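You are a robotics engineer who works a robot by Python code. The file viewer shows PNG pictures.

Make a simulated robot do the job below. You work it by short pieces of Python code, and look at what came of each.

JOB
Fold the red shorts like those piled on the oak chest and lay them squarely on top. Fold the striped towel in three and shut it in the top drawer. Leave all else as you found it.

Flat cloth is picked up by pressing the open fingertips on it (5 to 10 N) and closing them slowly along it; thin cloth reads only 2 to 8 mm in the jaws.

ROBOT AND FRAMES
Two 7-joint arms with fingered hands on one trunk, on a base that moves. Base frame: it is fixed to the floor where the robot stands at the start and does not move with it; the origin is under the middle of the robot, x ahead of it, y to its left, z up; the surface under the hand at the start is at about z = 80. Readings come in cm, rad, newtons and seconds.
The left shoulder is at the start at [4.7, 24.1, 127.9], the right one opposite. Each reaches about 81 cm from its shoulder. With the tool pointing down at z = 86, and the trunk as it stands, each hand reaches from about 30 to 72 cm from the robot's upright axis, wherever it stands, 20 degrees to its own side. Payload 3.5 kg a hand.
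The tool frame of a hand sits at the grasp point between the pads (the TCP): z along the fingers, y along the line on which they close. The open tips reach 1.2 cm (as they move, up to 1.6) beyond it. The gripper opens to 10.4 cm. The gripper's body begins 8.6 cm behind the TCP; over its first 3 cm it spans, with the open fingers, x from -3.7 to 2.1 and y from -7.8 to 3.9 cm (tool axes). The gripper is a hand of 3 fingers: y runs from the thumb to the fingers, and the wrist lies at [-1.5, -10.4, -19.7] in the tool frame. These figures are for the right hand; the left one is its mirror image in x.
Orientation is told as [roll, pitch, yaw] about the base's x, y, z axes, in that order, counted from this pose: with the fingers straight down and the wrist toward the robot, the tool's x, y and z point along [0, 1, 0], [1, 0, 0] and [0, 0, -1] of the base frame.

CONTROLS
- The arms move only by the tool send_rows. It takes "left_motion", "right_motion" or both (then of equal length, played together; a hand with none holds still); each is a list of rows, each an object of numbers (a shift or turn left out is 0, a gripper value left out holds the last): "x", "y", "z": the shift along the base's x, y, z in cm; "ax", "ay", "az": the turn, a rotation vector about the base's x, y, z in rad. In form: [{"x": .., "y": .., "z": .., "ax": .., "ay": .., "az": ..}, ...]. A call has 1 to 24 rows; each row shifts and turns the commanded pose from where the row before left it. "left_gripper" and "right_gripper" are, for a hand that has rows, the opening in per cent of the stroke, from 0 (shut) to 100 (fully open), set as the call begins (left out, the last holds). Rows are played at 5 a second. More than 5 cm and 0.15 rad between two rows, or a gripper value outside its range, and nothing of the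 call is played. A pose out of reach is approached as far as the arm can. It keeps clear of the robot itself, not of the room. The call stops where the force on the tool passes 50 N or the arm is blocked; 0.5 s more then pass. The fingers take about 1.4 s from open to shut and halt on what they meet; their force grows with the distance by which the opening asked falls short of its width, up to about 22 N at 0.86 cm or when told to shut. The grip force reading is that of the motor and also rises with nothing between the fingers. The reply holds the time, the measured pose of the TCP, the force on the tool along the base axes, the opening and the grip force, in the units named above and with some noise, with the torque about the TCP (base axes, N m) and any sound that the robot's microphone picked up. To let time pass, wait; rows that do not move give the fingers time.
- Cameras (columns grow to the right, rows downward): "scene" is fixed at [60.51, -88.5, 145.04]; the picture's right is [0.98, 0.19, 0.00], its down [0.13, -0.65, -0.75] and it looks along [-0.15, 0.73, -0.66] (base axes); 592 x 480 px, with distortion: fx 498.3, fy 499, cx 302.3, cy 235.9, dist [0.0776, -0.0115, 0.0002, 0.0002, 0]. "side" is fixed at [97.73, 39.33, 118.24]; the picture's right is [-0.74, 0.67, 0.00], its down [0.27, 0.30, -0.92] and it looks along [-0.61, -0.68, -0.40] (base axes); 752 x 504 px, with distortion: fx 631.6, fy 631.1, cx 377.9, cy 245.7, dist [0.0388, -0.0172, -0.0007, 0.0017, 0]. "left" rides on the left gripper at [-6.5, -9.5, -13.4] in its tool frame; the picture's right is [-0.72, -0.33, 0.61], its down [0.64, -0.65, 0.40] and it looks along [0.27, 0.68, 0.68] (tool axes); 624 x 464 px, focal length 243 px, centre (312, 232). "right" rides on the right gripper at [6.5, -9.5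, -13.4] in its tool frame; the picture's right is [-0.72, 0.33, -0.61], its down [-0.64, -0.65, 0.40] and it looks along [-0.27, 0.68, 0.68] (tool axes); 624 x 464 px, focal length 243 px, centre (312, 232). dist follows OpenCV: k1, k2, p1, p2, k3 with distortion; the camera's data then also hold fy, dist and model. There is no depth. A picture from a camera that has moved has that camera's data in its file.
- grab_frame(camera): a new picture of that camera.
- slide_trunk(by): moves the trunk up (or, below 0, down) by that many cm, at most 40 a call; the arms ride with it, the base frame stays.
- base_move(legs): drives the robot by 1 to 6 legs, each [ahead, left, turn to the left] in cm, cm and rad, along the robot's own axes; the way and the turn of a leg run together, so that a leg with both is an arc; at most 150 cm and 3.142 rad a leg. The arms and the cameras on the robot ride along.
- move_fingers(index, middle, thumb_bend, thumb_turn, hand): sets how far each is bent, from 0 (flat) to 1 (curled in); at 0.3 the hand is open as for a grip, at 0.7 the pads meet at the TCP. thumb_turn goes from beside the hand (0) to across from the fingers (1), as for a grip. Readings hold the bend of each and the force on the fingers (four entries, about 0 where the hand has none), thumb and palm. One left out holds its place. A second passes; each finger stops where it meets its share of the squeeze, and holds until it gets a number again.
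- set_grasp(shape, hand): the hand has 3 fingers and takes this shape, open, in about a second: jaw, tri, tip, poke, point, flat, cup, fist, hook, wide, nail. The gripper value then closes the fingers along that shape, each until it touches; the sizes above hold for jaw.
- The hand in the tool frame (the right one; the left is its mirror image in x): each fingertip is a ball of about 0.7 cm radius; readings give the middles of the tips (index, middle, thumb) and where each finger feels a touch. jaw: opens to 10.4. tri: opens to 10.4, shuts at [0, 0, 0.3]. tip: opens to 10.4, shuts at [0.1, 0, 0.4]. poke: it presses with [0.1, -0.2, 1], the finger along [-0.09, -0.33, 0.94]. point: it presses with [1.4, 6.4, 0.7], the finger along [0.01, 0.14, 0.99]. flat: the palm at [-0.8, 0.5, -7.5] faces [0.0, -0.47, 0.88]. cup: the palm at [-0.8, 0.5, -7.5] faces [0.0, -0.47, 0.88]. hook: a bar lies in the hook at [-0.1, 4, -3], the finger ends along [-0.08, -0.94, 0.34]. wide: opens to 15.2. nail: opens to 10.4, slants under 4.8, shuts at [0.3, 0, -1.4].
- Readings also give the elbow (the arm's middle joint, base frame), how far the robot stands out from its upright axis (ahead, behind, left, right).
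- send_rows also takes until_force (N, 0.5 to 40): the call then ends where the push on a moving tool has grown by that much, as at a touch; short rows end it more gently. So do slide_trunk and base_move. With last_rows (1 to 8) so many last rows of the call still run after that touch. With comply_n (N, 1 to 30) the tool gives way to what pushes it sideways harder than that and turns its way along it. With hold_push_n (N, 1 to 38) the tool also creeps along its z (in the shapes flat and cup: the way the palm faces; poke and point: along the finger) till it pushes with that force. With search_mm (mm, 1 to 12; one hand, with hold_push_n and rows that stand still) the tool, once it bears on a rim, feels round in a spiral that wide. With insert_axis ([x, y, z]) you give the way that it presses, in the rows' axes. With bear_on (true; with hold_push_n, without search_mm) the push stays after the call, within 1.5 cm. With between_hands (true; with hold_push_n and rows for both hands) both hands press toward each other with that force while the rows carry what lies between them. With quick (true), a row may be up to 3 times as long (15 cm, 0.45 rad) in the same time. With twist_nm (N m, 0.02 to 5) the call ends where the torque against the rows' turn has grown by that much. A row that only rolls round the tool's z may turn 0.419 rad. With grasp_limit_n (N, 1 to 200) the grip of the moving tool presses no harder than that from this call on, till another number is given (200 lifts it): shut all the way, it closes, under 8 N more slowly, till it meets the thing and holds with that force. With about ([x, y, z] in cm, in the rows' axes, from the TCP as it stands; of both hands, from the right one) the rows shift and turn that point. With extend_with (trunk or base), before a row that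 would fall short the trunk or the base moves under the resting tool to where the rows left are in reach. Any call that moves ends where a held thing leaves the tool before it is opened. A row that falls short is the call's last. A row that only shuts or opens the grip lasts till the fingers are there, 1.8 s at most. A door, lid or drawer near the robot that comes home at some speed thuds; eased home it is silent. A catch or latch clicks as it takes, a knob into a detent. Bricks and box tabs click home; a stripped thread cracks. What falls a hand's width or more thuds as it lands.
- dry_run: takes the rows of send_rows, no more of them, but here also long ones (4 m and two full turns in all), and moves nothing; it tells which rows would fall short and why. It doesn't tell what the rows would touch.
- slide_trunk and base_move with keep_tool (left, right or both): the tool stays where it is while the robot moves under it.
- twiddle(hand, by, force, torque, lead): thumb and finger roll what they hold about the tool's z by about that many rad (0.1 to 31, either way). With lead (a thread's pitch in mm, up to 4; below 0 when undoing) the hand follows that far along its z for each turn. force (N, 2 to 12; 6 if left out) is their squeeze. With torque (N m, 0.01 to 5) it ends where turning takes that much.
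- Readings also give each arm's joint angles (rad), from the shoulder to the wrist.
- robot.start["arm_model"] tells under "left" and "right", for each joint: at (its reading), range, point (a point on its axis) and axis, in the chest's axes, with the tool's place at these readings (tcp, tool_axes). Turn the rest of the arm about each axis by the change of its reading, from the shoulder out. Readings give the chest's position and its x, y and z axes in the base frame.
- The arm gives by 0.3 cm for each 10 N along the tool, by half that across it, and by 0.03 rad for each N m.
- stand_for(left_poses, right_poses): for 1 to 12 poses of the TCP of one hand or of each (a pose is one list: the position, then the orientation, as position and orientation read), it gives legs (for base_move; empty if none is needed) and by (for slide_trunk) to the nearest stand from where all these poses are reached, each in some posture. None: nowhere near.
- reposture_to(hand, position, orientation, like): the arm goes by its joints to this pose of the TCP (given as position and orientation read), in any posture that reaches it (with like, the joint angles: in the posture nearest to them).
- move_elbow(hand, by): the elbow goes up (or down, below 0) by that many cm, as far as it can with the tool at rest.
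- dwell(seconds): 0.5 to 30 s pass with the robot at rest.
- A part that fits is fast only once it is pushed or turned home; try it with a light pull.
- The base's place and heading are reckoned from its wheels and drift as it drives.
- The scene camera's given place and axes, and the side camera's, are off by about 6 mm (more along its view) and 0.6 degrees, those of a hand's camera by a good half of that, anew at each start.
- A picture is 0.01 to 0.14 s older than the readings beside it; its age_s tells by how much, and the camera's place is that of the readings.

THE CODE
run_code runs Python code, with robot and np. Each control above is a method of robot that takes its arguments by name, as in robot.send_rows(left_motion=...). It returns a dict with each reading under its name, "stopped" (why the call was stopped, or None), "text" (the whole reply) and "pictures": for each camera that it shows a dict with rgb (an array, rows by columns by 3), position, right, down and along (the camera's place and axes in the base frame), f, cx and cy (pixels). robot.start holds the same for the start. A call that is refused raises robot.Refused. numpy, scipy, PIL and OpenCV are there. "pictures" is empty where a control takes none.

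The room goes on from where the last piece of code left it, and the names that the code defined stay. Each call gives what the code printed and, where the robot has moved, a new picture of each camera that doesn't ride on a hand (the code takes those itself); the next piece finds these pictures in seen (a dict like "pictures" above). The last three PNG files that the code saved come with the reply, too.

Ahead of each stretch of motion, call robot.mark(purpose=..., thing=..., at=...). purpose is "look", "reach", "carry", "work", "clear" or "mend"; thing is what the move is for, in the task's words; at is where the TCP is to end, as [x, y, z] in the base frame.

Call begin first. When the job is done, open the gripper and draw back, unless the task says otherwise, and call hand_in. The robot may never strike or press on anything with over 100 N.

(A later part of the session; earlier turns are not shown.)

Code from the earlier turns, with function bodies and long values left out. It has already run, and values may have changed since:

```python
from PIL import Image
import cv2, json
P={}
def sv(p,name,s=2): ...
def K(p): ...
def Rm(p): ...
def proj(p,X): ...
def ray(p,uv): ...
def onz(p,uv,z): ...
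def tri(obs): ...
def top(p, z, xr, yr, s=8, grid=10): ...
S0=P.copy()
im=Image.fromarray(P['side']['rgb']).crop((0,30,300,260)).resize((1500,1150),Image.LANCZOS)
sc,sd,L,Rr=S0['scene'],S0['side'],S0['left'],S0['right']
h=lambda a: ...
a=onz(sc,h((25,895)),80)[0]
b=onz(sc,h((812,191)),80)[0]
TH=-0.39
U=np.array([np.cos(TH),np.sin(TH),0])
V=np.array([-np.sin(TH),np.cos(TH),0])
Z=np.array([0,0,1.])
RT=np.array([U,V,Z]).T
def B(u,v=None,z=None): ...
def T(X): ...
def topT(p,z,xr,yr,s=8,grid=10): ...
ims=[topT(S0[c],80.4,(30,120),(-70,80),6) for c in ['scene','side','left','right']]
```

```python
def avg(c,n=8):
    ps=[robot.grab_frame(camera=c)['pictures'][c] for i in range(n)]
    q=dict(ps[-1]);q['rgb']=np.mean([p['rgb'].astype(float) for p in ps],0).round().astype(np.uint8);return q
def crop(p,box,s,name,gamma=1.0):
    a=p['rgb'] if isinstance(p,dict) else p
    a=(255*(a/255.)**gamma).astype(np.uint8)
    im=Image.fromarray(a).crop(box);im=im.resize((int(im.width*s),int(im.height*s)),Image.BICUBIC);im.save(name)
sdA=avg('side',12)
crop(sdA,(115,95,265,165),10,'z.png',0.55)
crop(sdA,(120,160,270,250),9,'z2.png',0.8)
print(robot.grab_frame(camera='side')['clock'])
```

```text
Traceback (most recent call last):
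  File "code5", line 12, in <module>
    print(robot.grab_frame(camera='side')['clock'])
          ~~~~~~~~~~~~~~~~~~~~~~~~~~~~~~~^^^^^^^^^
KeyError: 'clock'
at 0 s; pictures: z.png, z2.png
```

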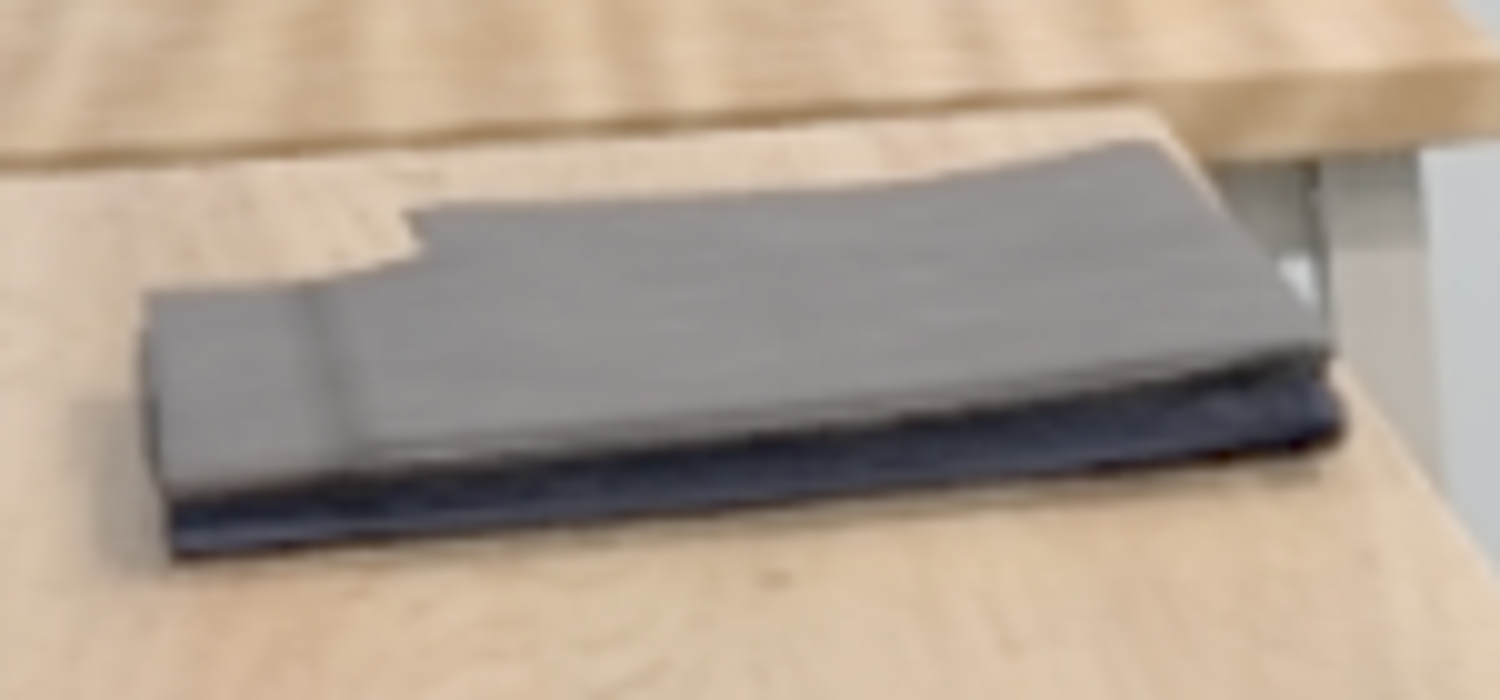

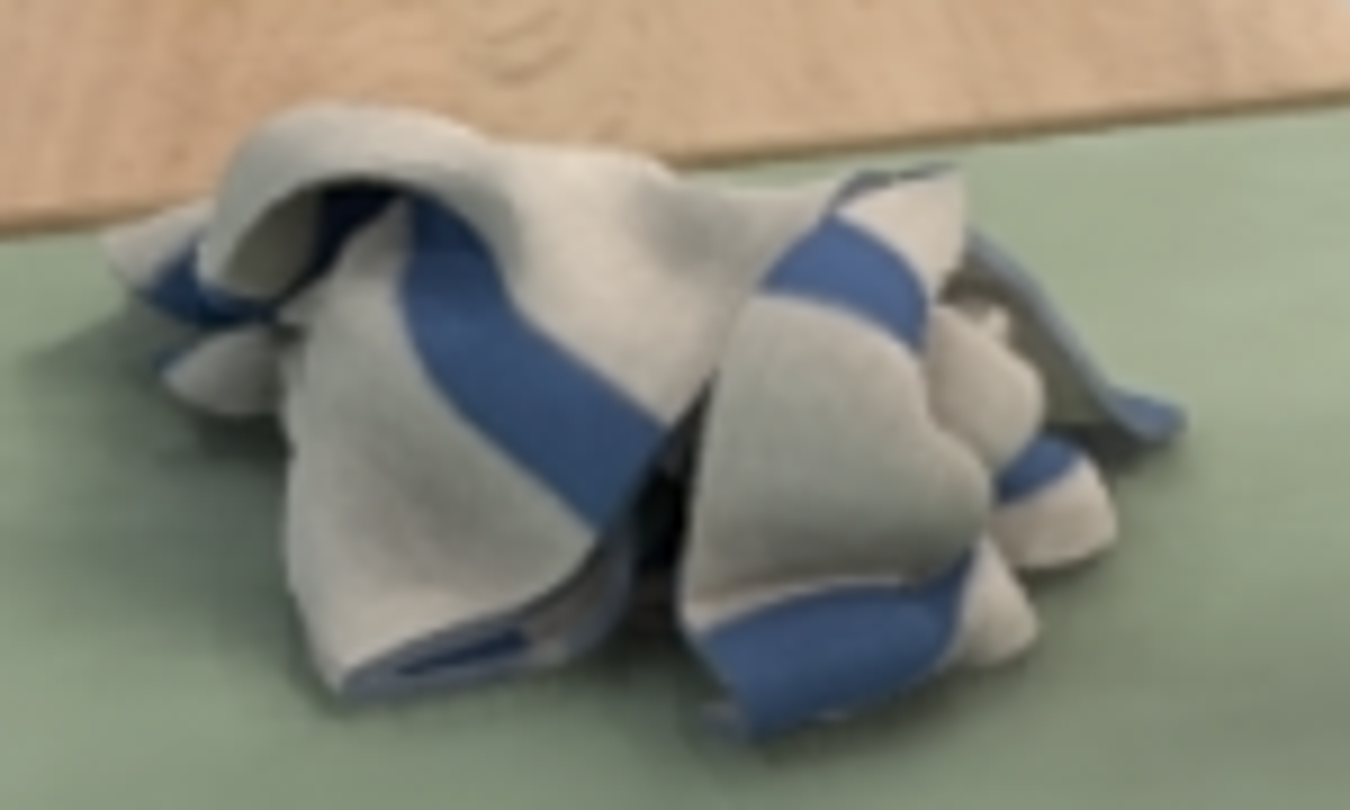

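```python
from scipy.spatial.transform import Rotation as Rot, Slerp
R0=np.array([[0,1,0],[1,0,0],[0,0,-1.]]).T
ST=dict(robot.start)
def upd(r):
    for k,v in r.items():
        if k not in('pictures',): ST[k]=v
    return r
def pose(hd):
    return np.array(ST[hd+'_position'],float),Rot.from_euler('xyz',ST[hd+'_orientation']).as_matrix()@R0
def ori(yaw=0,pitch=0,roll=0):
    # table-frame yaw (deg); pitch>0 swings the fingers ahead (away from wrist side); roll about own ahead axis
    return (Rot.from_euler('z',TH+np.radians(yaw))*Rot.from_euler('y',-np.radians(pitch))*Rot.from_euler('x',np.radians(roll))).as_matrix()@R0
def rpy(R): return Rot.from_matrix(R@R0.T).as_euler('xyz')
def seg_n(a,b,step,astep):
    return max(np.linalg.norm(b[0]-a[0])/step,Rot.from_matrix(b[1]@a[1].T).magnitude()/astep)
def rows_for(paths,step=4.5,astep=0.135):
    # paths: {hand:[(pos_base,R),...]} equal number of waypoints
    cur={hd:pose(hd) for hd in paths};out={hd:[] for hd in paths}
    for i in range(len(next(iter(paths.values())))):
        n=max(1,int(np.ceil(max(seg_n(cur[hd],paths[hd][i],step,astep) for hd in paths)-1e-6)))
        for hd in paths:
            a,b=cur[hd],paths[hd][i]
            d=(b[0]-a[0])/n;w=Rot.from_matrix(b[1]@a[1].T).as_rotvec()/n
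            out[hd]+=[dict(x=float(d[0]),y=float(d[1]),z=float(d[2]),ax=float(w[0]),ay=float(w[1]),az=float(w[2])) for k in range(n)]
            cur[hd]=b
    return out
def show(r=None):
    if r is not None and r.get('stopped'): print('STOPPED:',r['stopped'])
    for hd in('left','right'):
        p,R=pose(hd);e=np.degrees(rpy(RT.T@R))
        print(hd,T(p).round(1),'rpy',e.round(0),'F',T(ST[hd+'_wrist_force']).round(1),'w',ST[hd+'_width'],'g',ST[hd+'_grip_force'],'ff',ST[hd+'_finger forces'])
    b=ST['robot x, y, heading'];print(' base',T([b[0],b[1],0])[:2].round(1),round(b[2]-TH,3),'chest',T(ST['chest position']).round(1),'t',ST['clock'])
def extra(r):
    for ln in r['text'].split('\n'):
        k=ln.split(':')[0]
        if k not in robot.start: print('  >',ln)
def go(left=None,right=None,step=4.5,astep=0.135,lg=None,rg=None,dry=False,quiet=False,**kw):
    paths={}
    for hd,pth in(('left',left),('right',right)):
        if pth is not None: paths[hd]=[(B(p),R if R is not None else pose(hd)[1]) for p,R in pth]
    rows=rows_for(paths,step,astep);n=len(next(iter(rows.values())))
    if dry:
        if n>24: rows=rows_for(paths,30,1.0)
        r=robot.dry_run(**{hd+'_motion':rows[hd] for hd in rows});print(n,'rows;',r['text']);return r
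    for i in range(0,n,24):
        a={hd+'_motion':rows[hd][i:i+24] for hd in rows}
        if lg is not None:a['left_gripper']=lg
        if rg is not None:a['right_gripper']=rg
        r=upd(robot.send_rows(**a,**kw))
        if not quiet: extra(r)
        if r['stopped']: break
    if not quiet: show(r)
    return r
def mark(purpose,thing,at): robot.mark(purpose=purpose,thing=thing,at=[float(x) for x in B(at)])
def pic(c): return robot.grab_frame(camera=c)['pictures'][c]
show()
r=go(right=[((48,-72,108),ori(-80))],dry=True)
print(r.keys())
```

```text
left [ 39.1  26.6 104.9] rpy [ 0.  0. 22.] F [ 0.4 -0.   0. ] w 10.38 g 0.1 ff [0.1, 0.0, 0.0, 0.0, 0.0, 0.0]
right [ 44.5  -7.8 103.1] rpy [-0.  0. 22.] F [-0.8  0.7  0.1] w 10.36 g 0.1 ff [0.0, 0.0, 0.0, 0.1, 0.0, 0.0]
 base [-0.1 -0.1] 0.386 chest [  2.4   1.1 128.1] t 0.0
15 rows; right hand would fall short: row 1, 2, 3, 4, 5, 6, 7 (row 1: joint 4, 6 at its end (1 is at the shoulder); short by 3.8 cm and 0.105 rad; another posture of the arm reaches the last pose; with extend_with the robot looks for a place from which the rows are in reach)
right fingertips at the last pose, as now bent (base frame): [[16.3, -90.7, 107.7], [14.6, -90.4, 107.6], [18.2, -79.1, 107.9]]
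dict_keys(['stopped', 'text', 'right hand would fall short', 'right fingertips at the last pose, as now bent (base frame)', 'pictures'])
at 0 s; pictures: scene, side
```

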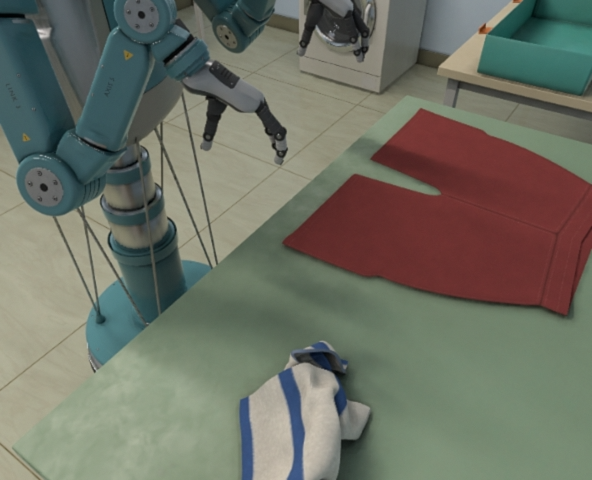

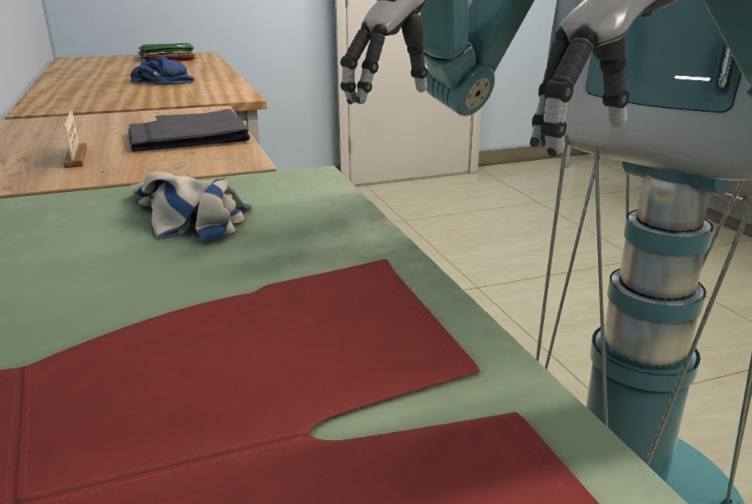

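```python
from scipy.optimize import least_squares
AM=robot.start['arm_model']
def fk(hd,q,cp=None,cR=None):
    m=AM[hd];Rc=np.eye(3);t=np.zeros(3);pts=[]
    for i in range(7):
        p=np.array(m['point'][i]);a=np.array(m['axis'][i]);pts.append(Rc@p+t)
        Ri=Rot.from_rotvec(a/np.linalg.norm(a)*(q[i]-m['at'][i])).as_matrix()
        t=t+Rc@(p-Ri@p);Rc=Rc@Ri
    p=Rc@np.array(m['tcp'])+t;R=Rc@np.array(m['tool_axes']).T
    if cp is None: cp=np.array(ST['chest position']);cR=np.array(ST['chest axes']).T
    return cp+cR@p,cR@R,[cp+cR@x for x in pts]
p,R,pts=fk('right',ST['right_joint angles']);print(p,R.round(2),np.round(pts,1))
r=go(right=[((54,-26,103),ori(-12)),((56,-50,104),ori(-48)),((49,-72,106),ori(-78))],dry=True)
```

```text
[ 38.06573825 -24.06223701 103.1762159 ] [[-0.  1. -0.]
 [ 1.  0. -0.]
 [-0. -0. -1.]] [[  4.7 -17.3 128. ]
 [  4.7 -24.  128. ]
 [  6.3 -26.9 119.6]
 [ 13.  -33.6 100.5]
 [ 19.4 -31.3 106.8]
 [ 27.6 -25.6 122.9]
 [ 30.9 -25.6 118.5]]
17 rows; every row is in reach
right fingertips at the last pose, as now bent (base frame): [[17.4, -91.1, 105.7], [15.7, -90.9, 105.6], [18.9, -79.5, 105.8]]
at 0 s; pictures: scene, side
```

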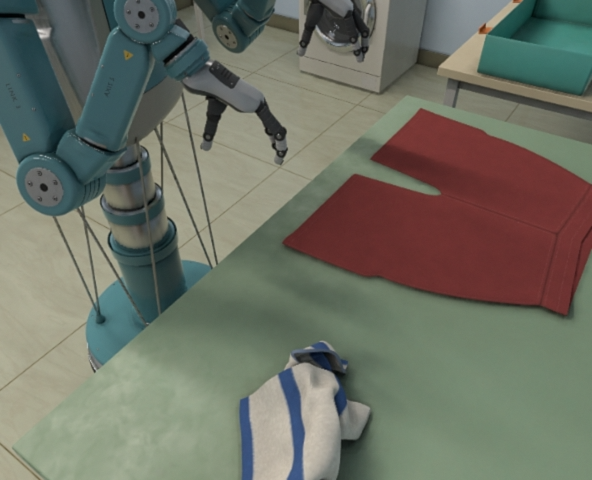

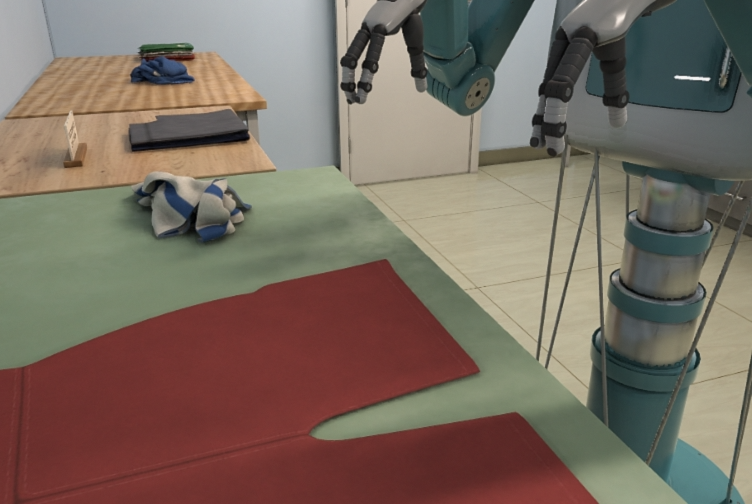

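```python
mark('look','shorts piled on the oak chest',(49,-72,106))
r=go(right=[((54,-26,103),ori(-12)),((56,-50,104),ori(-48)),((49,-72,106),ori(-78))])
LK=avg('right',6)
sv(LK,'r.png',2)
g=topT(LK,83,(40,100),(-120,-55),14)
Image.fromarray((255*(g/255.)**0.7).astype(np.uint8)).save('t.png')
```

```text
> right joints allow a turn about the tool's z of: [0.698, -1.222]
left [ 39.1  26.6 104.9] rpy [ 0.  0. 22.] F [-0.7  0.1 -0.3] w 10.38 g 0.1 ff [0.0, 0.1, 0.1, 0.0, 0.0, 0.0]
right [ 49.  -72.2 106. ] rpy [  0.   0. -78.] F [ 0.  -0.3  0.2] w 10.35 g 0.1 ff [0.0, 0.0, 0.1, 0.1, 0.0, 0.1]
 base [-0.1 -0.1] 0.386 chest [  2.4   1.1 128.1] t 3.9
at 4 s; pictures: scene, side, r.png, t.png
```

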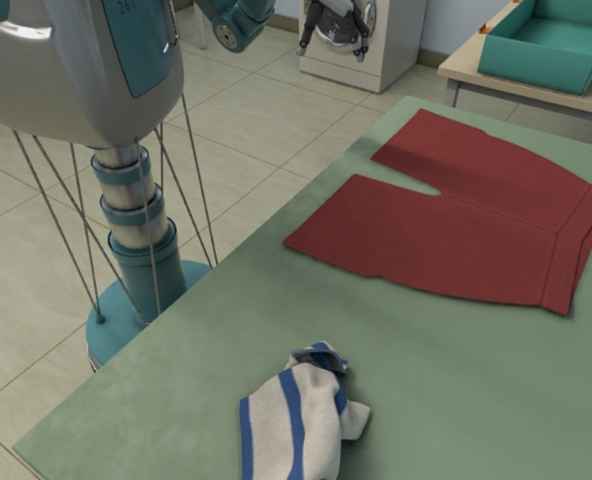

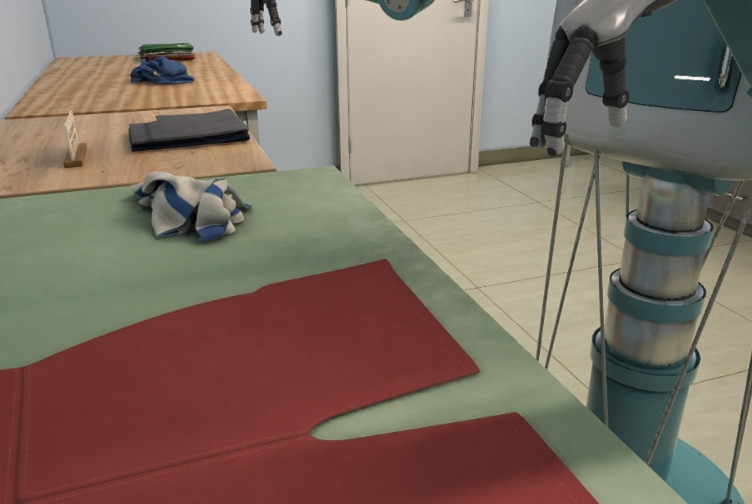

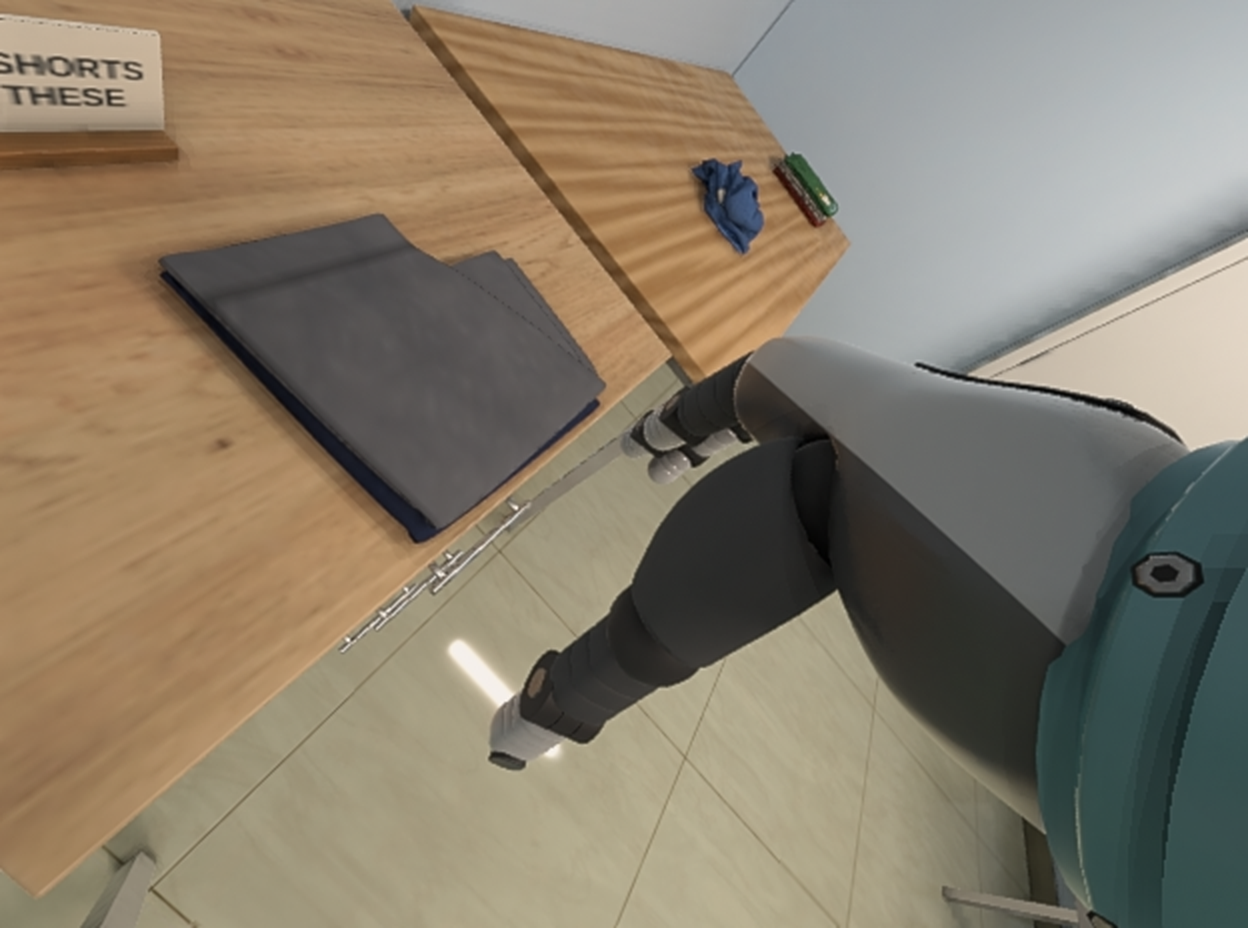

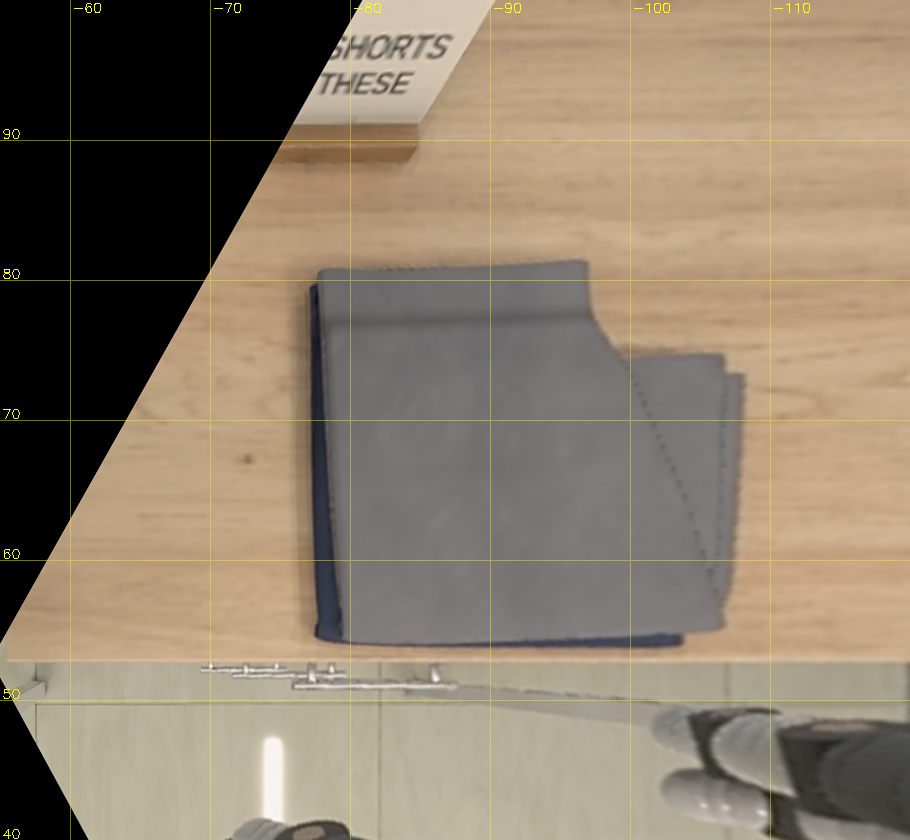

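```python
def onplane(p,uv,n,c):
    d=ray(p,uv);n=np.array(n,float);t=(c-p['position']@n)/(d@n);return p['position']+d*t[:,None]
s1=seen['scene'];s2=seen['side']
print('chest front/bottom',onplane(s1,[(184,70),(172,20),(180,95),(165,122),(140,143)],[0,1,0],0).round(1))
print('wire R front', tri([(s1,(140,142)),(s2,(566,145))]))
for nm,o in {'pile farL':[(LK,h((160,262))),(sdA,(115+16.5,95+49))],'pile farR':[(LK,h((383,214))),(sdA,(115+14.5,95+29.2))],
 'pile nearL':[(LK,h((437,529))),(sdA,(115+133,95+34.5))],'pile nearR':[(LK,h((605,385))),(sdA,(115+115,95+14))],
 'chest frontL':[(LK,h((38,895))),(sdA,(276,169.5))],'chest frontR':[(LK,h((672,355))),(sdA,(115+115,95+10.3))],
 'sign base farR':[(LK,h((178,148))),(sdA,(87,143.5))]}.items():
    X,e=tri(o);print(nm,T(X).round(1),np.round(e,2))
crop(LK,(150,230,290,340),10,'z.png')
crop(LK,(60,90,320,290),5,'z2.png',0.7)
```

```text
chest front/bottom [[ 19.5   0.  103.9]
 [ 18.8   0.  113.1]
 [ 17.7   0.   98.6]
 [ 13.2   0.   92.1]
 [  6.1   0.   86.1]]
wire R front (array([ 13.49499273, -11.80202473,  93.99729316]), [0.17479416657402091, 0.17479416657399213])
pile farL [ 81.  -78.1  82. ] [0.1 0.1]
pile farR [ 81.4 -97.3  82.5] [0.14 0.14]
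pile nearL [ 54.4 -79.4  83. ] [0.05 0.05]
pile nearR [  55.1 -106.8   82.8] [0. 0.]
chest frontL [ 52.7 -54.9  79.8] [0.07 0.07]
chest frontR [  52.6 -127.6   79.8] [0.02 0.02]
sign base farR [ 90.9 -85.8  81.2] [0.25 0.25]
at 4 s; pictures: z.png, z2.png
```

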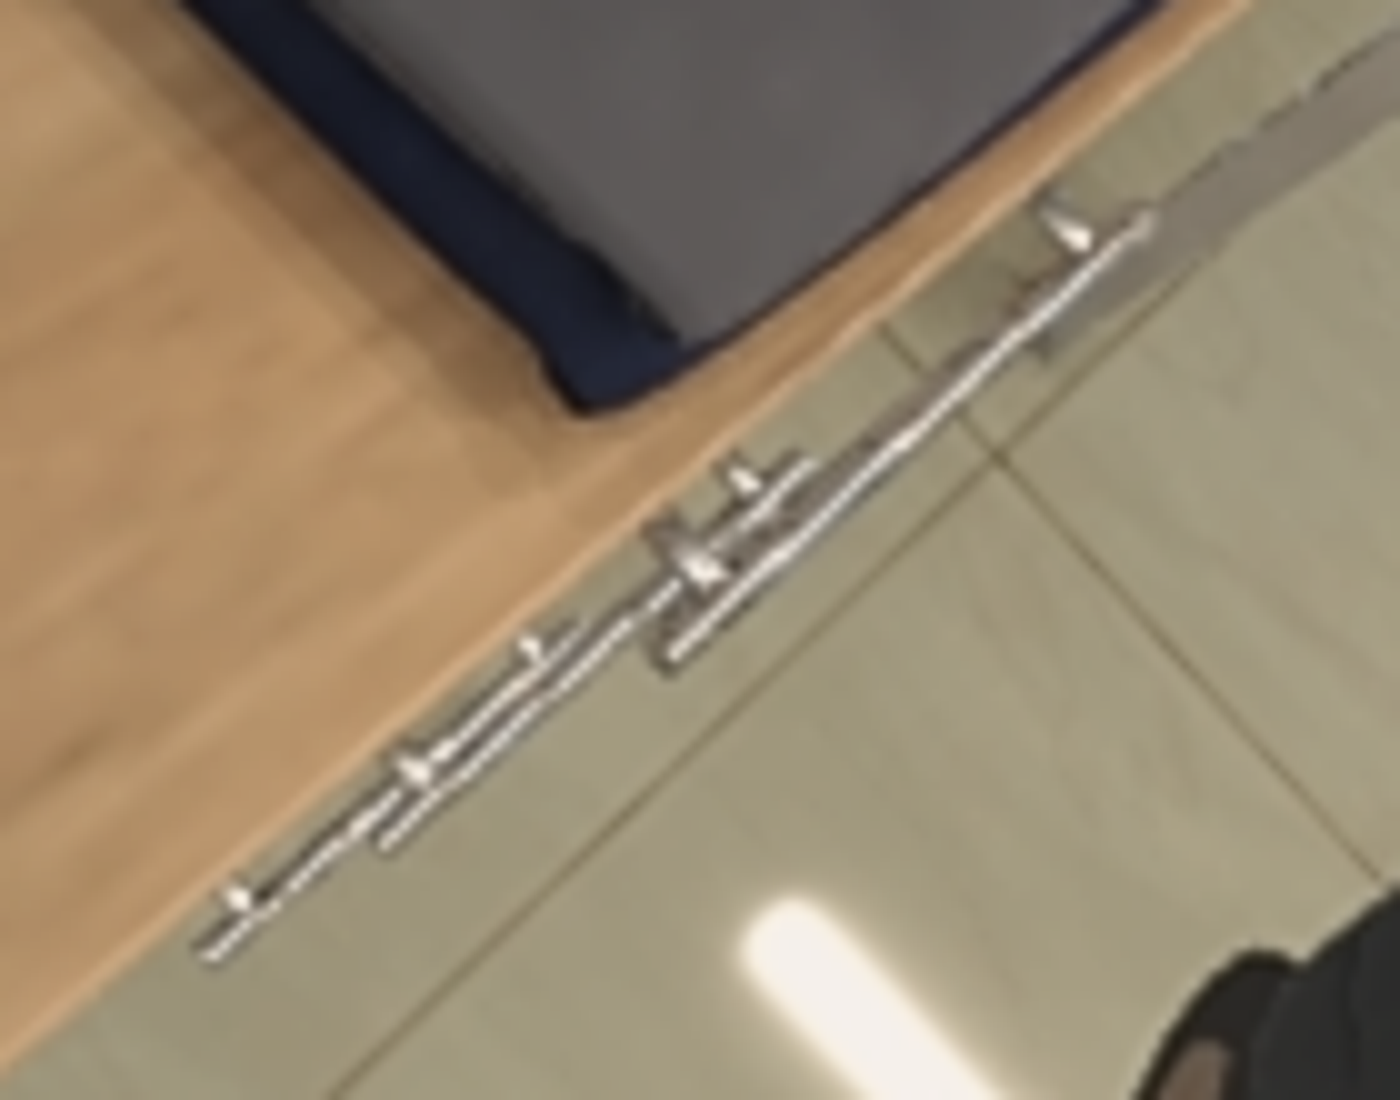

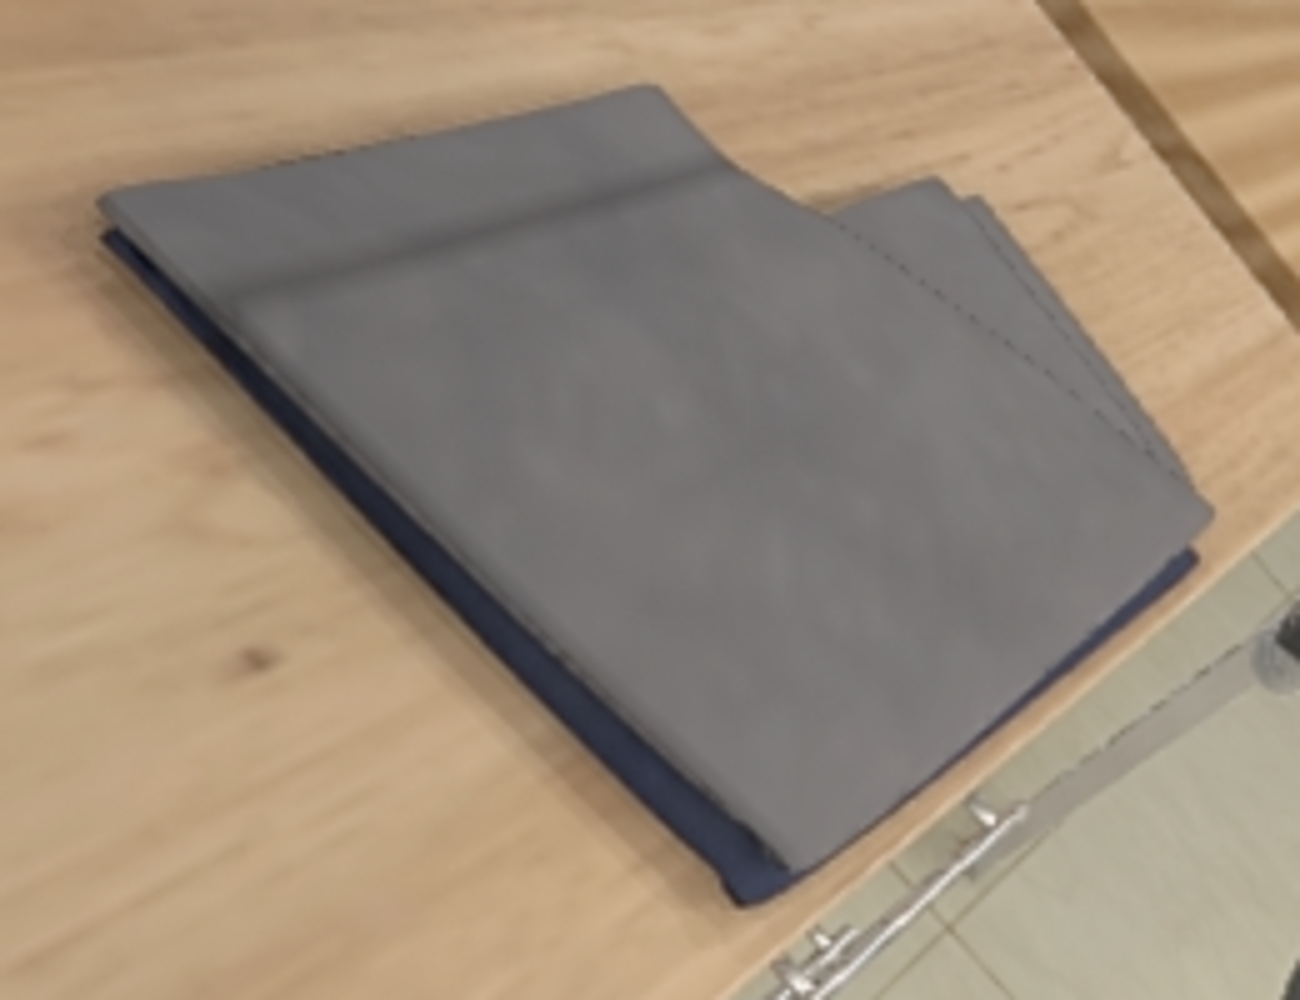

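```python
def chest_at(bu,bv,hdg,cz):
    Rz=Rot.from_euler('z',TH+np.radians(hdg)).as_matrix()
    cR=Rz@Rot.from_euler('y',0.0755).as_matrix()
    return B(bu,bv,0)+Rz@np.array([2.7,0,0])+Z*cz,cR
def rod(a,t):
    Kx=np.array([[0,-a[2],a[1]],[a[2],0,-a[0]],[-a[1],a[0],0]]);return np.eye(3)+np.sin(t)*Kx+(1-np.cos(t))*Kx@Kx
AMn={hd:dict(P=np.array(AM[hd]['point']),A=np.array(AM[hd]['axis'])/np.linalg.norm(AM[hd]['axis'],axis=1,keepdims=True),at=np.array(AM[hd]['at']),rg=np.array(AM[hd]['range']),tcp=np.array(AM[hd]['tcp']),tR=np.array(AM[hd]['tool_axes']).T) for hd in AM}
def fkc(hd,q):
    m=AMn[hd];Rc=np.eye(3);t=np.zeros(3);pts=[];ax=[]
    for i in range(7):
        p=m['P'][i];pts.append(Rc@p+t);ax.append(Rc@m['A'][i])
        Ri=rod(m['A'][i],q[i]-m['at'][i]);t=t+Rc@(p-Ri@p);Rc=Rc@Ri
    return Rc@m['tcp']+t,Rc@m['tR'],np.array(pts),np.array(ax)
def ik(hd,p,R,ch,q0=None,it=60):
    cp,cR=ch;p=cR.T@(p-cp);R=cR.T@R;m=AMn[hd]
    q=np.array(m['at'] if q0 is None else q0,float);lo,hi=m['rg'].T
    for k in range(it):
        pp,RR,pts,ax=fkc(hd,q)
        e=np.r_[(p-pp)/30,Rot.from_matrix(R@RR.T).as_rotvec()]
        if np.linalg.norm(e)<1e-3 and k>8:break
        J=np.vstack([np.cross(ax,pp-pts).T/30,ax.T])
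        x=(2*q-lo-hi)/(hi-lo);gr=-0.15*x**5
        act=np.ones(7,bool)
        for _ in range(3):
            Ja=J*act;Ji=Ja.T@np.linalg.inv(Ja@Ja.T+1e-3*np.eye(6))
            dq=Ji@e+(np.eye(7)-Ji@Ja)@(gr*act)*(k<it-15)
            bad=((q>=hi-1e-6)&(dq>0))|((q<=lo+1e-6)&(dq<0))
            if not bad.any():break
            act&=~bad
        s=min(1,0.4/max(1e-9,abs(dq).max()));q=np.clip(q+s*dq,lo,hi)
    pp,RR,pts,ax=fkc(hd,q)
    return q,np.linalg.norm(p-pp)+30*Rot.from_matrix(R@RR.T).magnitude(),T(cp+pts@cR.T),np.linalg.norm(pts[5]-pts[1])
def chk(hd,poses,st,q0=None):
    ch=chest_at(*st);q=q0
    for p,R in poses:
        q,e,pts,d=ik(hd,B(p),R,ch,q)
        print(' ',hd,np.round(p,0),'err %.1f'%e,'sw %.1f'%d,'q',q.round(2),'elb',pts[3].round(0),'wr',pts[5].round(0))
    return q
def tilt(R,axis,deg): return Rot.from_rotvec(B(axis)/np.linalg.norm(axis)*np.radians(deg)).as_matrix()@R
pp,RR,pts,ax=fkc('left',[0,0,0,0.035,0,0,0]);print('arm len',np.linalg.norm(pts[5]-pts[1]),pts.round(1))
def PO(p,R): return [float(x) for x in np.r_[B(p),rpy(R)]]
r=robot.stand_for(left_poses=[PO((93,47,81),ori(-30)),PO((93,12,82),ori(-30))],right_poses=[PO((50,58,81),ori(70)),PO((50,1,82),ori(70,30))]);print(r['text'])
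r=robot.stand_for(left_poses=[PO((93,47,81),ori(-30))],right_poses=[PO((50,58,81),ori(70))]);print(r['text'])
```

```text
arm len 58.09068909160035 [[  2.   17.4   0. ]
 [  2.   24.    0. ]
 [  2.   24.   -9. ]
 [  4.9  24.  -30.2]
 [  2.3  24.1 -39.2]
 [  3.   24.  -58.1]
 [  3.2  24.  -63.6]]
legs: None
by: None
legs: [[37.5, 52.5, 0.0], [0.0, 0.0, -1.047]]
by: -30.0
at 4 s; pictures: scene, side
```

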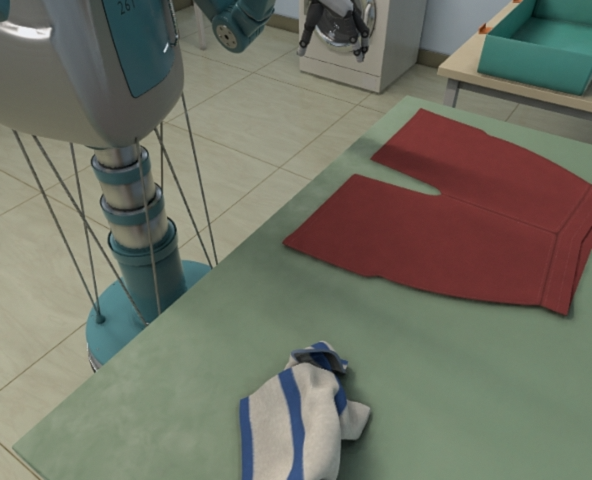

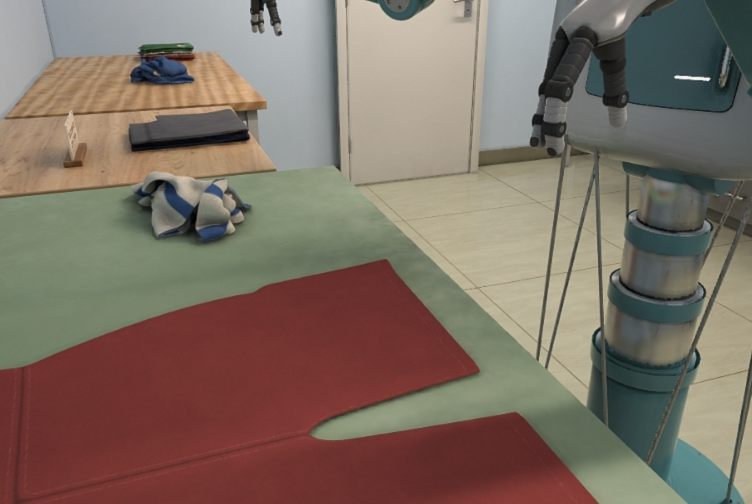

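```python
print('L far')
for st1,st2 in [((21,46,-25,116),(21,16,-25,116))]:
    q=chk('left',[((92.5,47,80.5),ori(-20)),((92.5,44,90),ori(-20))],st1)
    chk('left',[((92.5,15,90),ori(-20)),((92.5,12,82),ori(-20)),((92.5,12,82),tilt(ori(-20),(1,0,0),30))],st2,q)
    q=chk('right',[((50,59,80.5),ori(70)),((50,44,100),ori(70,20))],st1)
    chk('right',[((50,14,100),ori(70,20)),((50,0,82),ori(70,45))],st2,q)
print('R far')
for st1,st2 in [((21,50,20,116),(21,20,20,116))]:
    q=chk('right',[((92.5,47,80.5),ori(30)),((92.5,44,90),ori(30))],st1)
    chk('right',[((92.5,15,90),ori(30)),((92.5,12,82),ori(30)),((92.5,12,82),tilt(ori(30),(1,0,0),40))],st2,q)
    q=chk('left',[((50,59,80.5),ori(-70)),((50,44,100),ori(-70,20))],st1)
    chk('left',[((50,14,100),ori(-70,20)),((50,0,82),ori(-70,0))],st2,q)
```

```text
L far
  left [92. 47. 80.] err 0.0 sw 52.1 q [ 0.81  0.31 -0.24  1.13  0.3  -1.17  0.17] elb [58. 65. 96.] wr [ 83.  52. 100.]
  left [92. 44. 90.] err 0.0 sw 51.0 q [ 0.97  0.3  -0.29  1.21  0.3  -1.4   0.23] elb [ 61.  63. 100.] wr [ 83.  49. 110.]
  left [92. 15. 90.] err 0.0 sw 50.7 q [ 0.96  0.34 -0.31  1.23  0.34 -1.4   0.24] elb [ 61.  34. 100.] wr [ 83.  20. 110.]
  left [92. 12. 82.] err 0.0 sw 53.3 q [ 0.92  0.26 -0.38  1.03  0.29 -1.16  0.28] elb [60. 32. 98.] wr [ 83.  17. 102.]
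  left [92. 12. 82.] err 0.0 sw 57.9 q [ 1.23  0.02 -0.66  0.44  0.01 -1.22  0.3 ] elb [ 61.  23. 106.] wr [ 83.   6. 102.]
  right [50. 59. 80.] err 0.0 sw 44.9 q [ 0.55 -0.31 -1.27  1.58  0.54 -1.35 -0.21] elb [32. 27. 91.] wr [ 48.  49. 100.]
  right [ 50  44 100] err 0.0 sw 31.2 q [ 0.8   0.09 -0.82  2.21  1.12 -1.46 -0.11] elb [34. 13. 95.] wr [ 46.  28. 115.]
  right [ 50  14 100] err 0.0 sw 31.2 q [ 0.89  0.16 -0.9   2.21  1.16 -1.35 -0.05] elb [ 35. -20.  96.] wr [ 46.  -2. 115.]
  right [50  0 82] err 0.0 sw 41.8 q [ 0.31  0.56 -0.65  1.74  1.99 -1.03 -1.47] elb [ 16. -25.  91.] wr [ 44. -21.  89.]
R far
  right [92. 47. 80.] err 0.0 sw 54.2 q [ 0.9   0.25 -0.24  0.96  0.44 -1.11 -0.14] elb [58. 31. 98.] wr [ 84.  40. 100.]
  right [92. 44. 90.] err 0.0 sw 51.6 q [ 0.98  0.36 -0.24  1.16  0.52 -1.36 -0.1 ] elb [ 60.  28. 100.] wr [ 84.  37. 110.]
  right [92. 15. 90.] err 0.0 sw 51.8 q [ 0.99  0.36 -0.28  1.15  0.53 -1.35 -0.07] elb [ 60.  -2. 101.] wr [ 84.   8. 110.]
  right [92. 12. 82.] err 0.0 sw 52.9 q [ 0.87  0.4  -0.28  1.07  0.58 -1.15 -0.15] elb [58. -4. 98.] wr [ 84.   5. 102.]
  right [92. 12. 82.] err 0.0 sw 55.7 q [ 0.77  0.4   0.07  0.79  1.33 -0.99 -0.64] elb [56. -6. 96.] wr [84. -6. 93.]
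  left [50. 59. 80.] err 0.0 sw 34.8 q [ 0.5   0.31 -0.88  2.06  0.87 -1.46 -0.43] elb [28. 86. 90.] wr [ 48.  69. 100.]
  left [ 50  44 100] err 0.0 sw 31.9 q [ 0.83 -0.03 -0.97  2.18  0.9  -1.43  0.07] elb [39. 79. 95.] wr [ 46.  60. 115.]
  left [ 50  14 100] err 0.0 sw 31.9 q [ 0.93  0.03 -1.04  2.18  0.94 -1.33  0.15] elb [40. 51. 97.] wr [ 46.  30. 115.]
  left [50  0 82] err 0.3 sw 47.6 q [ 0.96 -0.4  -1.57  1.43  0.76 -1.1   0.22] elb [41. 38. 99.] wr [ 48.  11. 102.]
at 4 s; pictures: none, as the robot has not moved
```

```python
def dry_abs(paths):
    rows=rows_for(paths,40,1.2)
    return robot.dry_run(**{hd+'_motion':rows[hd] for hd in rows})['text']
for x in (70,72,74,77,81):
    for z in (81,60):
        print(x,z,dry_abs({'left':[(np.array([x,22.5,z]),R0)]}).split('\n')[0][:400])
```

```text
70 81 left hand would fall short: row 1 (row 1: the arm is stretched; short by 3.4 cm and 0.0 rad; the last pose is in reach with the trunk moved by -15.0 cm; with extend_with the robot looks for a place from which the rows are in reach)
70 60 left hand would fall short: row 2 (row 2: the arm is stretched; short by 16.7 cm and 0.0 rad; the last pose is in reach with the trunk moved by -25.0 cm; with extend_with the robot looks for a place from which the rows are in reach)
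72 81 left hand would fall short: row 1 (row 1: the arm is stretched; short by 5.3 cm and 0.0 rad; the last pose is in reach with the trunk moved by -15.0 cm; with extend_with the robot looks for a place from which the rows are in reach)
72 60 left hand would fall short: row 2 (row 2: the arm is stretched; short by 18.3 cm and 0.0 rad; the last pose is in reach with the trunk moved by -25.0 cm; with extend_with the robot looks for a place from which the rows are in reach)
74 81 left hand would fall short: row 1 (row 1: the arm is stretched; short by 7.3 cm and 0.0 rad; the last pose is in reach with the trunk moved by -20.0 cm; with extend_with the robot looks for a place from which the rows are in reach)
74 60 left hand would fall short: row 2 (row 2: the arm is stretched; short by 19.9 cm and 0.0 rad; the last pose is in reach with the trunk moved by -30.0 cm; with extend_with the robot looks for a place from which the rows are in reach)
77 81 left hand would fall short: row 2 (row 2: the arm is stretched; short by 10.2 cm and 0.0 rad; the last pose is in reach with the trunk moved by -25.0 cm; with extend_with the robot looks for a place from which the rows are in reach)
77 60 left hand would fall short: row 2 (row 2: the arm is stretched; short by 22.3 cm and 0.0 rad; the last pose is in reach with the trunk moved by -30.0 cm; with extend_with the robot looks for a place from which the rows are in reach)
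81 81 left hand would fall short: row 2 (row 2: the arm is stretched; short by 14.1 cm and 0.0 rad; the last pose is in reach with the trunk moved by -35.0 cm; with extend_with the robot looks for a place from which the rows are in reach)
81 60 left hand would fall short: row 2 (row 2: the arm is stretched; short by 25.6 cm and 0.0 rad; the last pose is in reach with the trunk moved by -30.0 cm; with extend_with the robot looks for a place from which the rows are in reach)
at 4 s; pictures: scene, side
```

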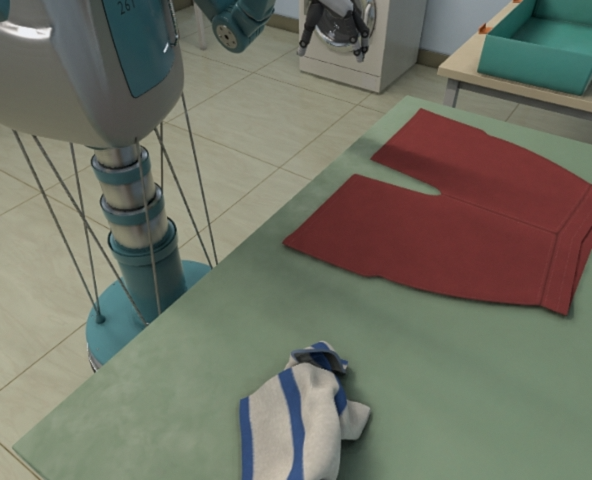

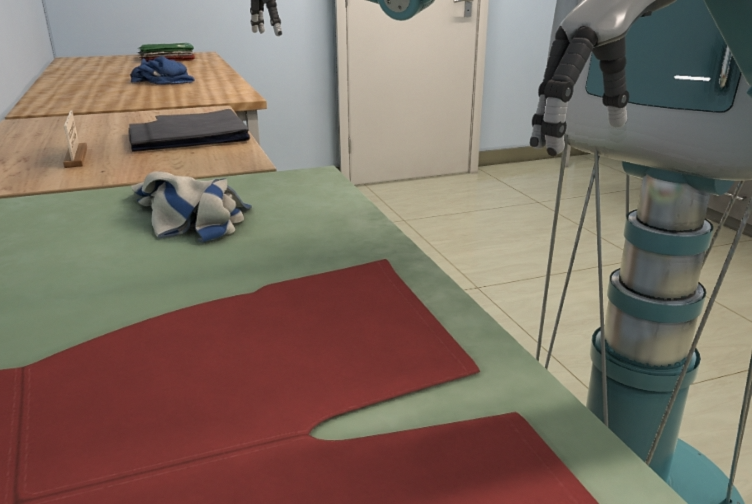

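```python
def emu(pth,st):
    # poses (table frame) as seen from stand st -> base frame at present stand
    b=ST['robot x, y, heading'];dz=ST['chest position'][2]-st[3]
    Ra=Rot.from_euler('z',b[2]-(TH+np.radians(st[2]))).as_matrix()
    return [(Ra@(B(p)-B(st[0],st[1],0))+np.array([b[0],b[1],dz]),Ra@R) for p,R in pth]
def dry_emu(Ls,Rs,pre=True):
    pl=[];pr=[]
    if pre:
        pl=[pose('left')];pr=[(B(56,-35,104),ori(-20))]
    for (pth,st) in Ls: pl+=emu(pth,st)
    for (pth,st) in Rs: pr+=emu(pth,st)
    rows=rows_for({'left':pl,'right':pr},70,2.0)
    t=robot.dry_run(left_motion=rows['left'],right_motion=rows['right'])['text']
    print(len(rows['left']),len(pl),'\n'.join(l for l in t.split('\n') if 'fingertips' not in l))
for hdg,v1,v2 in [(30,36,6),(25,36,6),(35,34,4),(30,38,6)]:
    st1=(21,v1,hdg,116);st2=(21,v2,hdg,116);S=v1-v2
    L1=[((51,58.5,88),ori(-85)),((51,58.5,80.6),ori(-85)),((51,52,90),ori(-85)),((51,44,100),ori(-85))]
    R1=[((92.5,45.5,88),ori(70)),((92.5,45.5,80.6),ori(70)),((92.5,44.5,84),ori(70,5)),((92.5,43.5,88),ori(70,15))]
    L2=[((51,44-S,100),ori(-85)),((51,3,83),ori(-90)),((51,-3,84),ori(-90))]
    R2=[((92.5,43.5-S,88),ori(70,15)),((92.5,14,83),ori(70,45)),((92.5,8,84),ori(70,45))]
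    print(hdg,v1,v2);dry_emu([(L1,st1),(L2,st2)],[(R1,st1),(R2,st2)])
```

```text
30 36 6
9 8 every row is in reach
25 36 6
8 8 right hand would fall short: row 3, 4 (row 3: the arm is stretched; short by 7.1 cm and 0.0 rad; another posture of the arm reaches the last pose; with extend_with the robot looks for a place from which the rows are in reach)
35 34 4
9 8 every row is in reach
30 38 6
9 8 every row is in reach
at 4 s; pictures: scene, side
```

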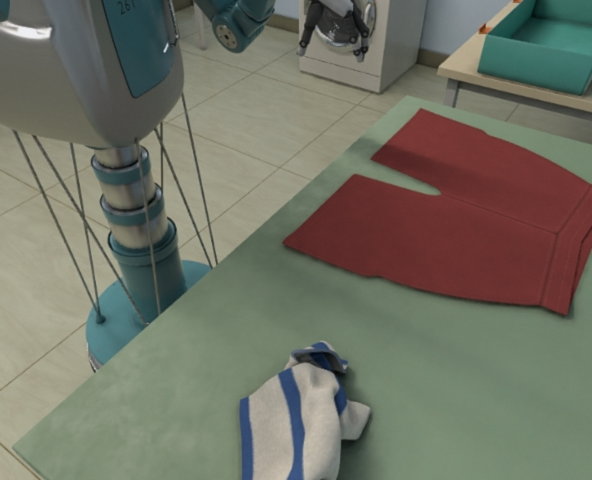

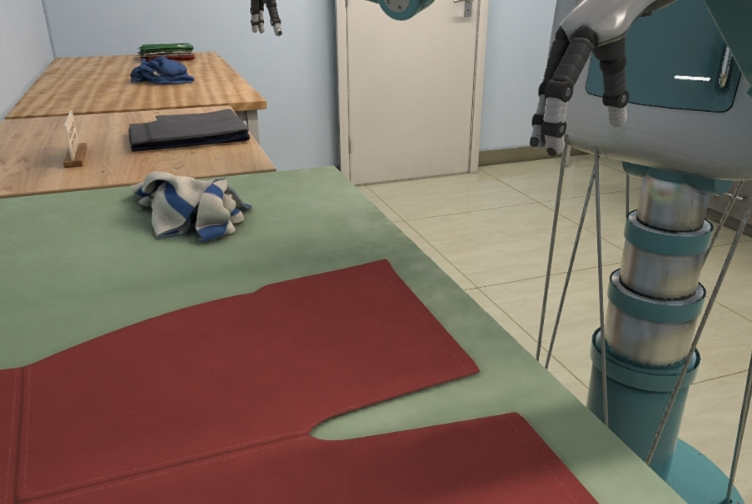

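```python
def leg_to(u,v,hdg):
    b=ST['robot x, y, heading'];d=B(u,v,0)[:2]-np.array(b[:2]);th=b[2];dt=TH+np.radians(hdg)-th
    # the leg is an arc: way along the robot's own (turning) axes
    c,s=np.cos(th),np.sin(th);dl=np.array([c*d[0]+s*d[1],-s*d[0]+c*d[1]])
    if abs(dt)>1e-4:
        M=np.array([[np.sin(dt),-(1-np.cos(dt))],[1-np.cos(dt),np.sin(dt)]])/dt;dl=np.linalg.solve(M,dl)
    return [float(dl[0]),float(dl[1]),float(dt)]
def drive(u,v,hdg,**kw):
    r=upd(robot.base_move(legs=[leg_to(u,v,hdg)],**kw));extra(r);show(r);return r
st1=(21,38,30,116)
eL=emu([((51,58.5,89),ori(-85))],st1)[0];eR=emu([((92.5,45.5,89),ori(70))],st1)[0]
pL0,RL0=pose('left')
midL=((T(pL0)+T(eL[0]))/2+np.array([3,3,0]),ori(-35))
mark('reach','red shorts',(92.5,45.5,101))
kw=dict(left=[midL,(T(eL[0]),eL[1])],right=[((64,-38,103),ori(-15)),(T(eR[0]),eR[1])])
print(T(eL[0]),T(eR[0]))
r=go(**kw,dry=True)
if 'every row' in r['text']:
    go(**kw,lg=50,rg=50)
    drive(21,38,30)
```

```text
[ 32.45649247  16.12932467 101.11      ] [ 71.78109862  -2.44014896 101.11      ]
19 rows; every row is in reach
left fingertips at the last pose, as now bent (base frame): [[33.1, -2.4, 100.9], [34.6, -3.2, 100.8], [38.6, 7.9, 101.0]]
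right fingertips at the last pose, as now bent (base frame): [[69.5, -25.3, 100.8], [70.6, -26.5, 100.7], [60.9, -33.2, 100.8]]
  > left joints allow a turn about the tool's z of: [2.618, -1.745]
  > right joints allow a turn about the tool's z of: [2.094, -0.175]
left [ 32.3  16.2 101.1] rpy [ -0.   0. -93.] F [-0.8 -0.3 -0.3] w 5.21 g 0.1 ff [0.1, 0.0, 0.1, 0.0, 0.0, 0.0]
right [ 71.7  -2.2 101. ] rpy [-0.  0. 62.] F [ 1.4  0.8 -0.1] w 5.16 g 0.0 ff [0.1, 0.0, 0.1, 0.0, 0.0, 0.1]
 base [-0.1 -0.1] 0.386 chest [  2.4   1.1 128.1] t 8.2
left [ 50.4  58.2 101.1] rpy [ -0.  -0. -85.] F [ 0.7 -0.   0.5] w 5.21 g 0.1 ff [0.1, 0.1, 0.0, 0.0, 0.0, 0.1]
right [ 92.   45.3 101. ] rpy [-0.  0. 70.] F [ 0.3 -0.1 -1.1] w 5.16 g 0.1 ff [0.0, 0.0, 0.0, 0.0, 0.0, 0.0]
 base [20.5 37.9] 0.521 chest [ 22.9  39.4 128.1] t 10.7
at 11 s; pictures: scene, side
```

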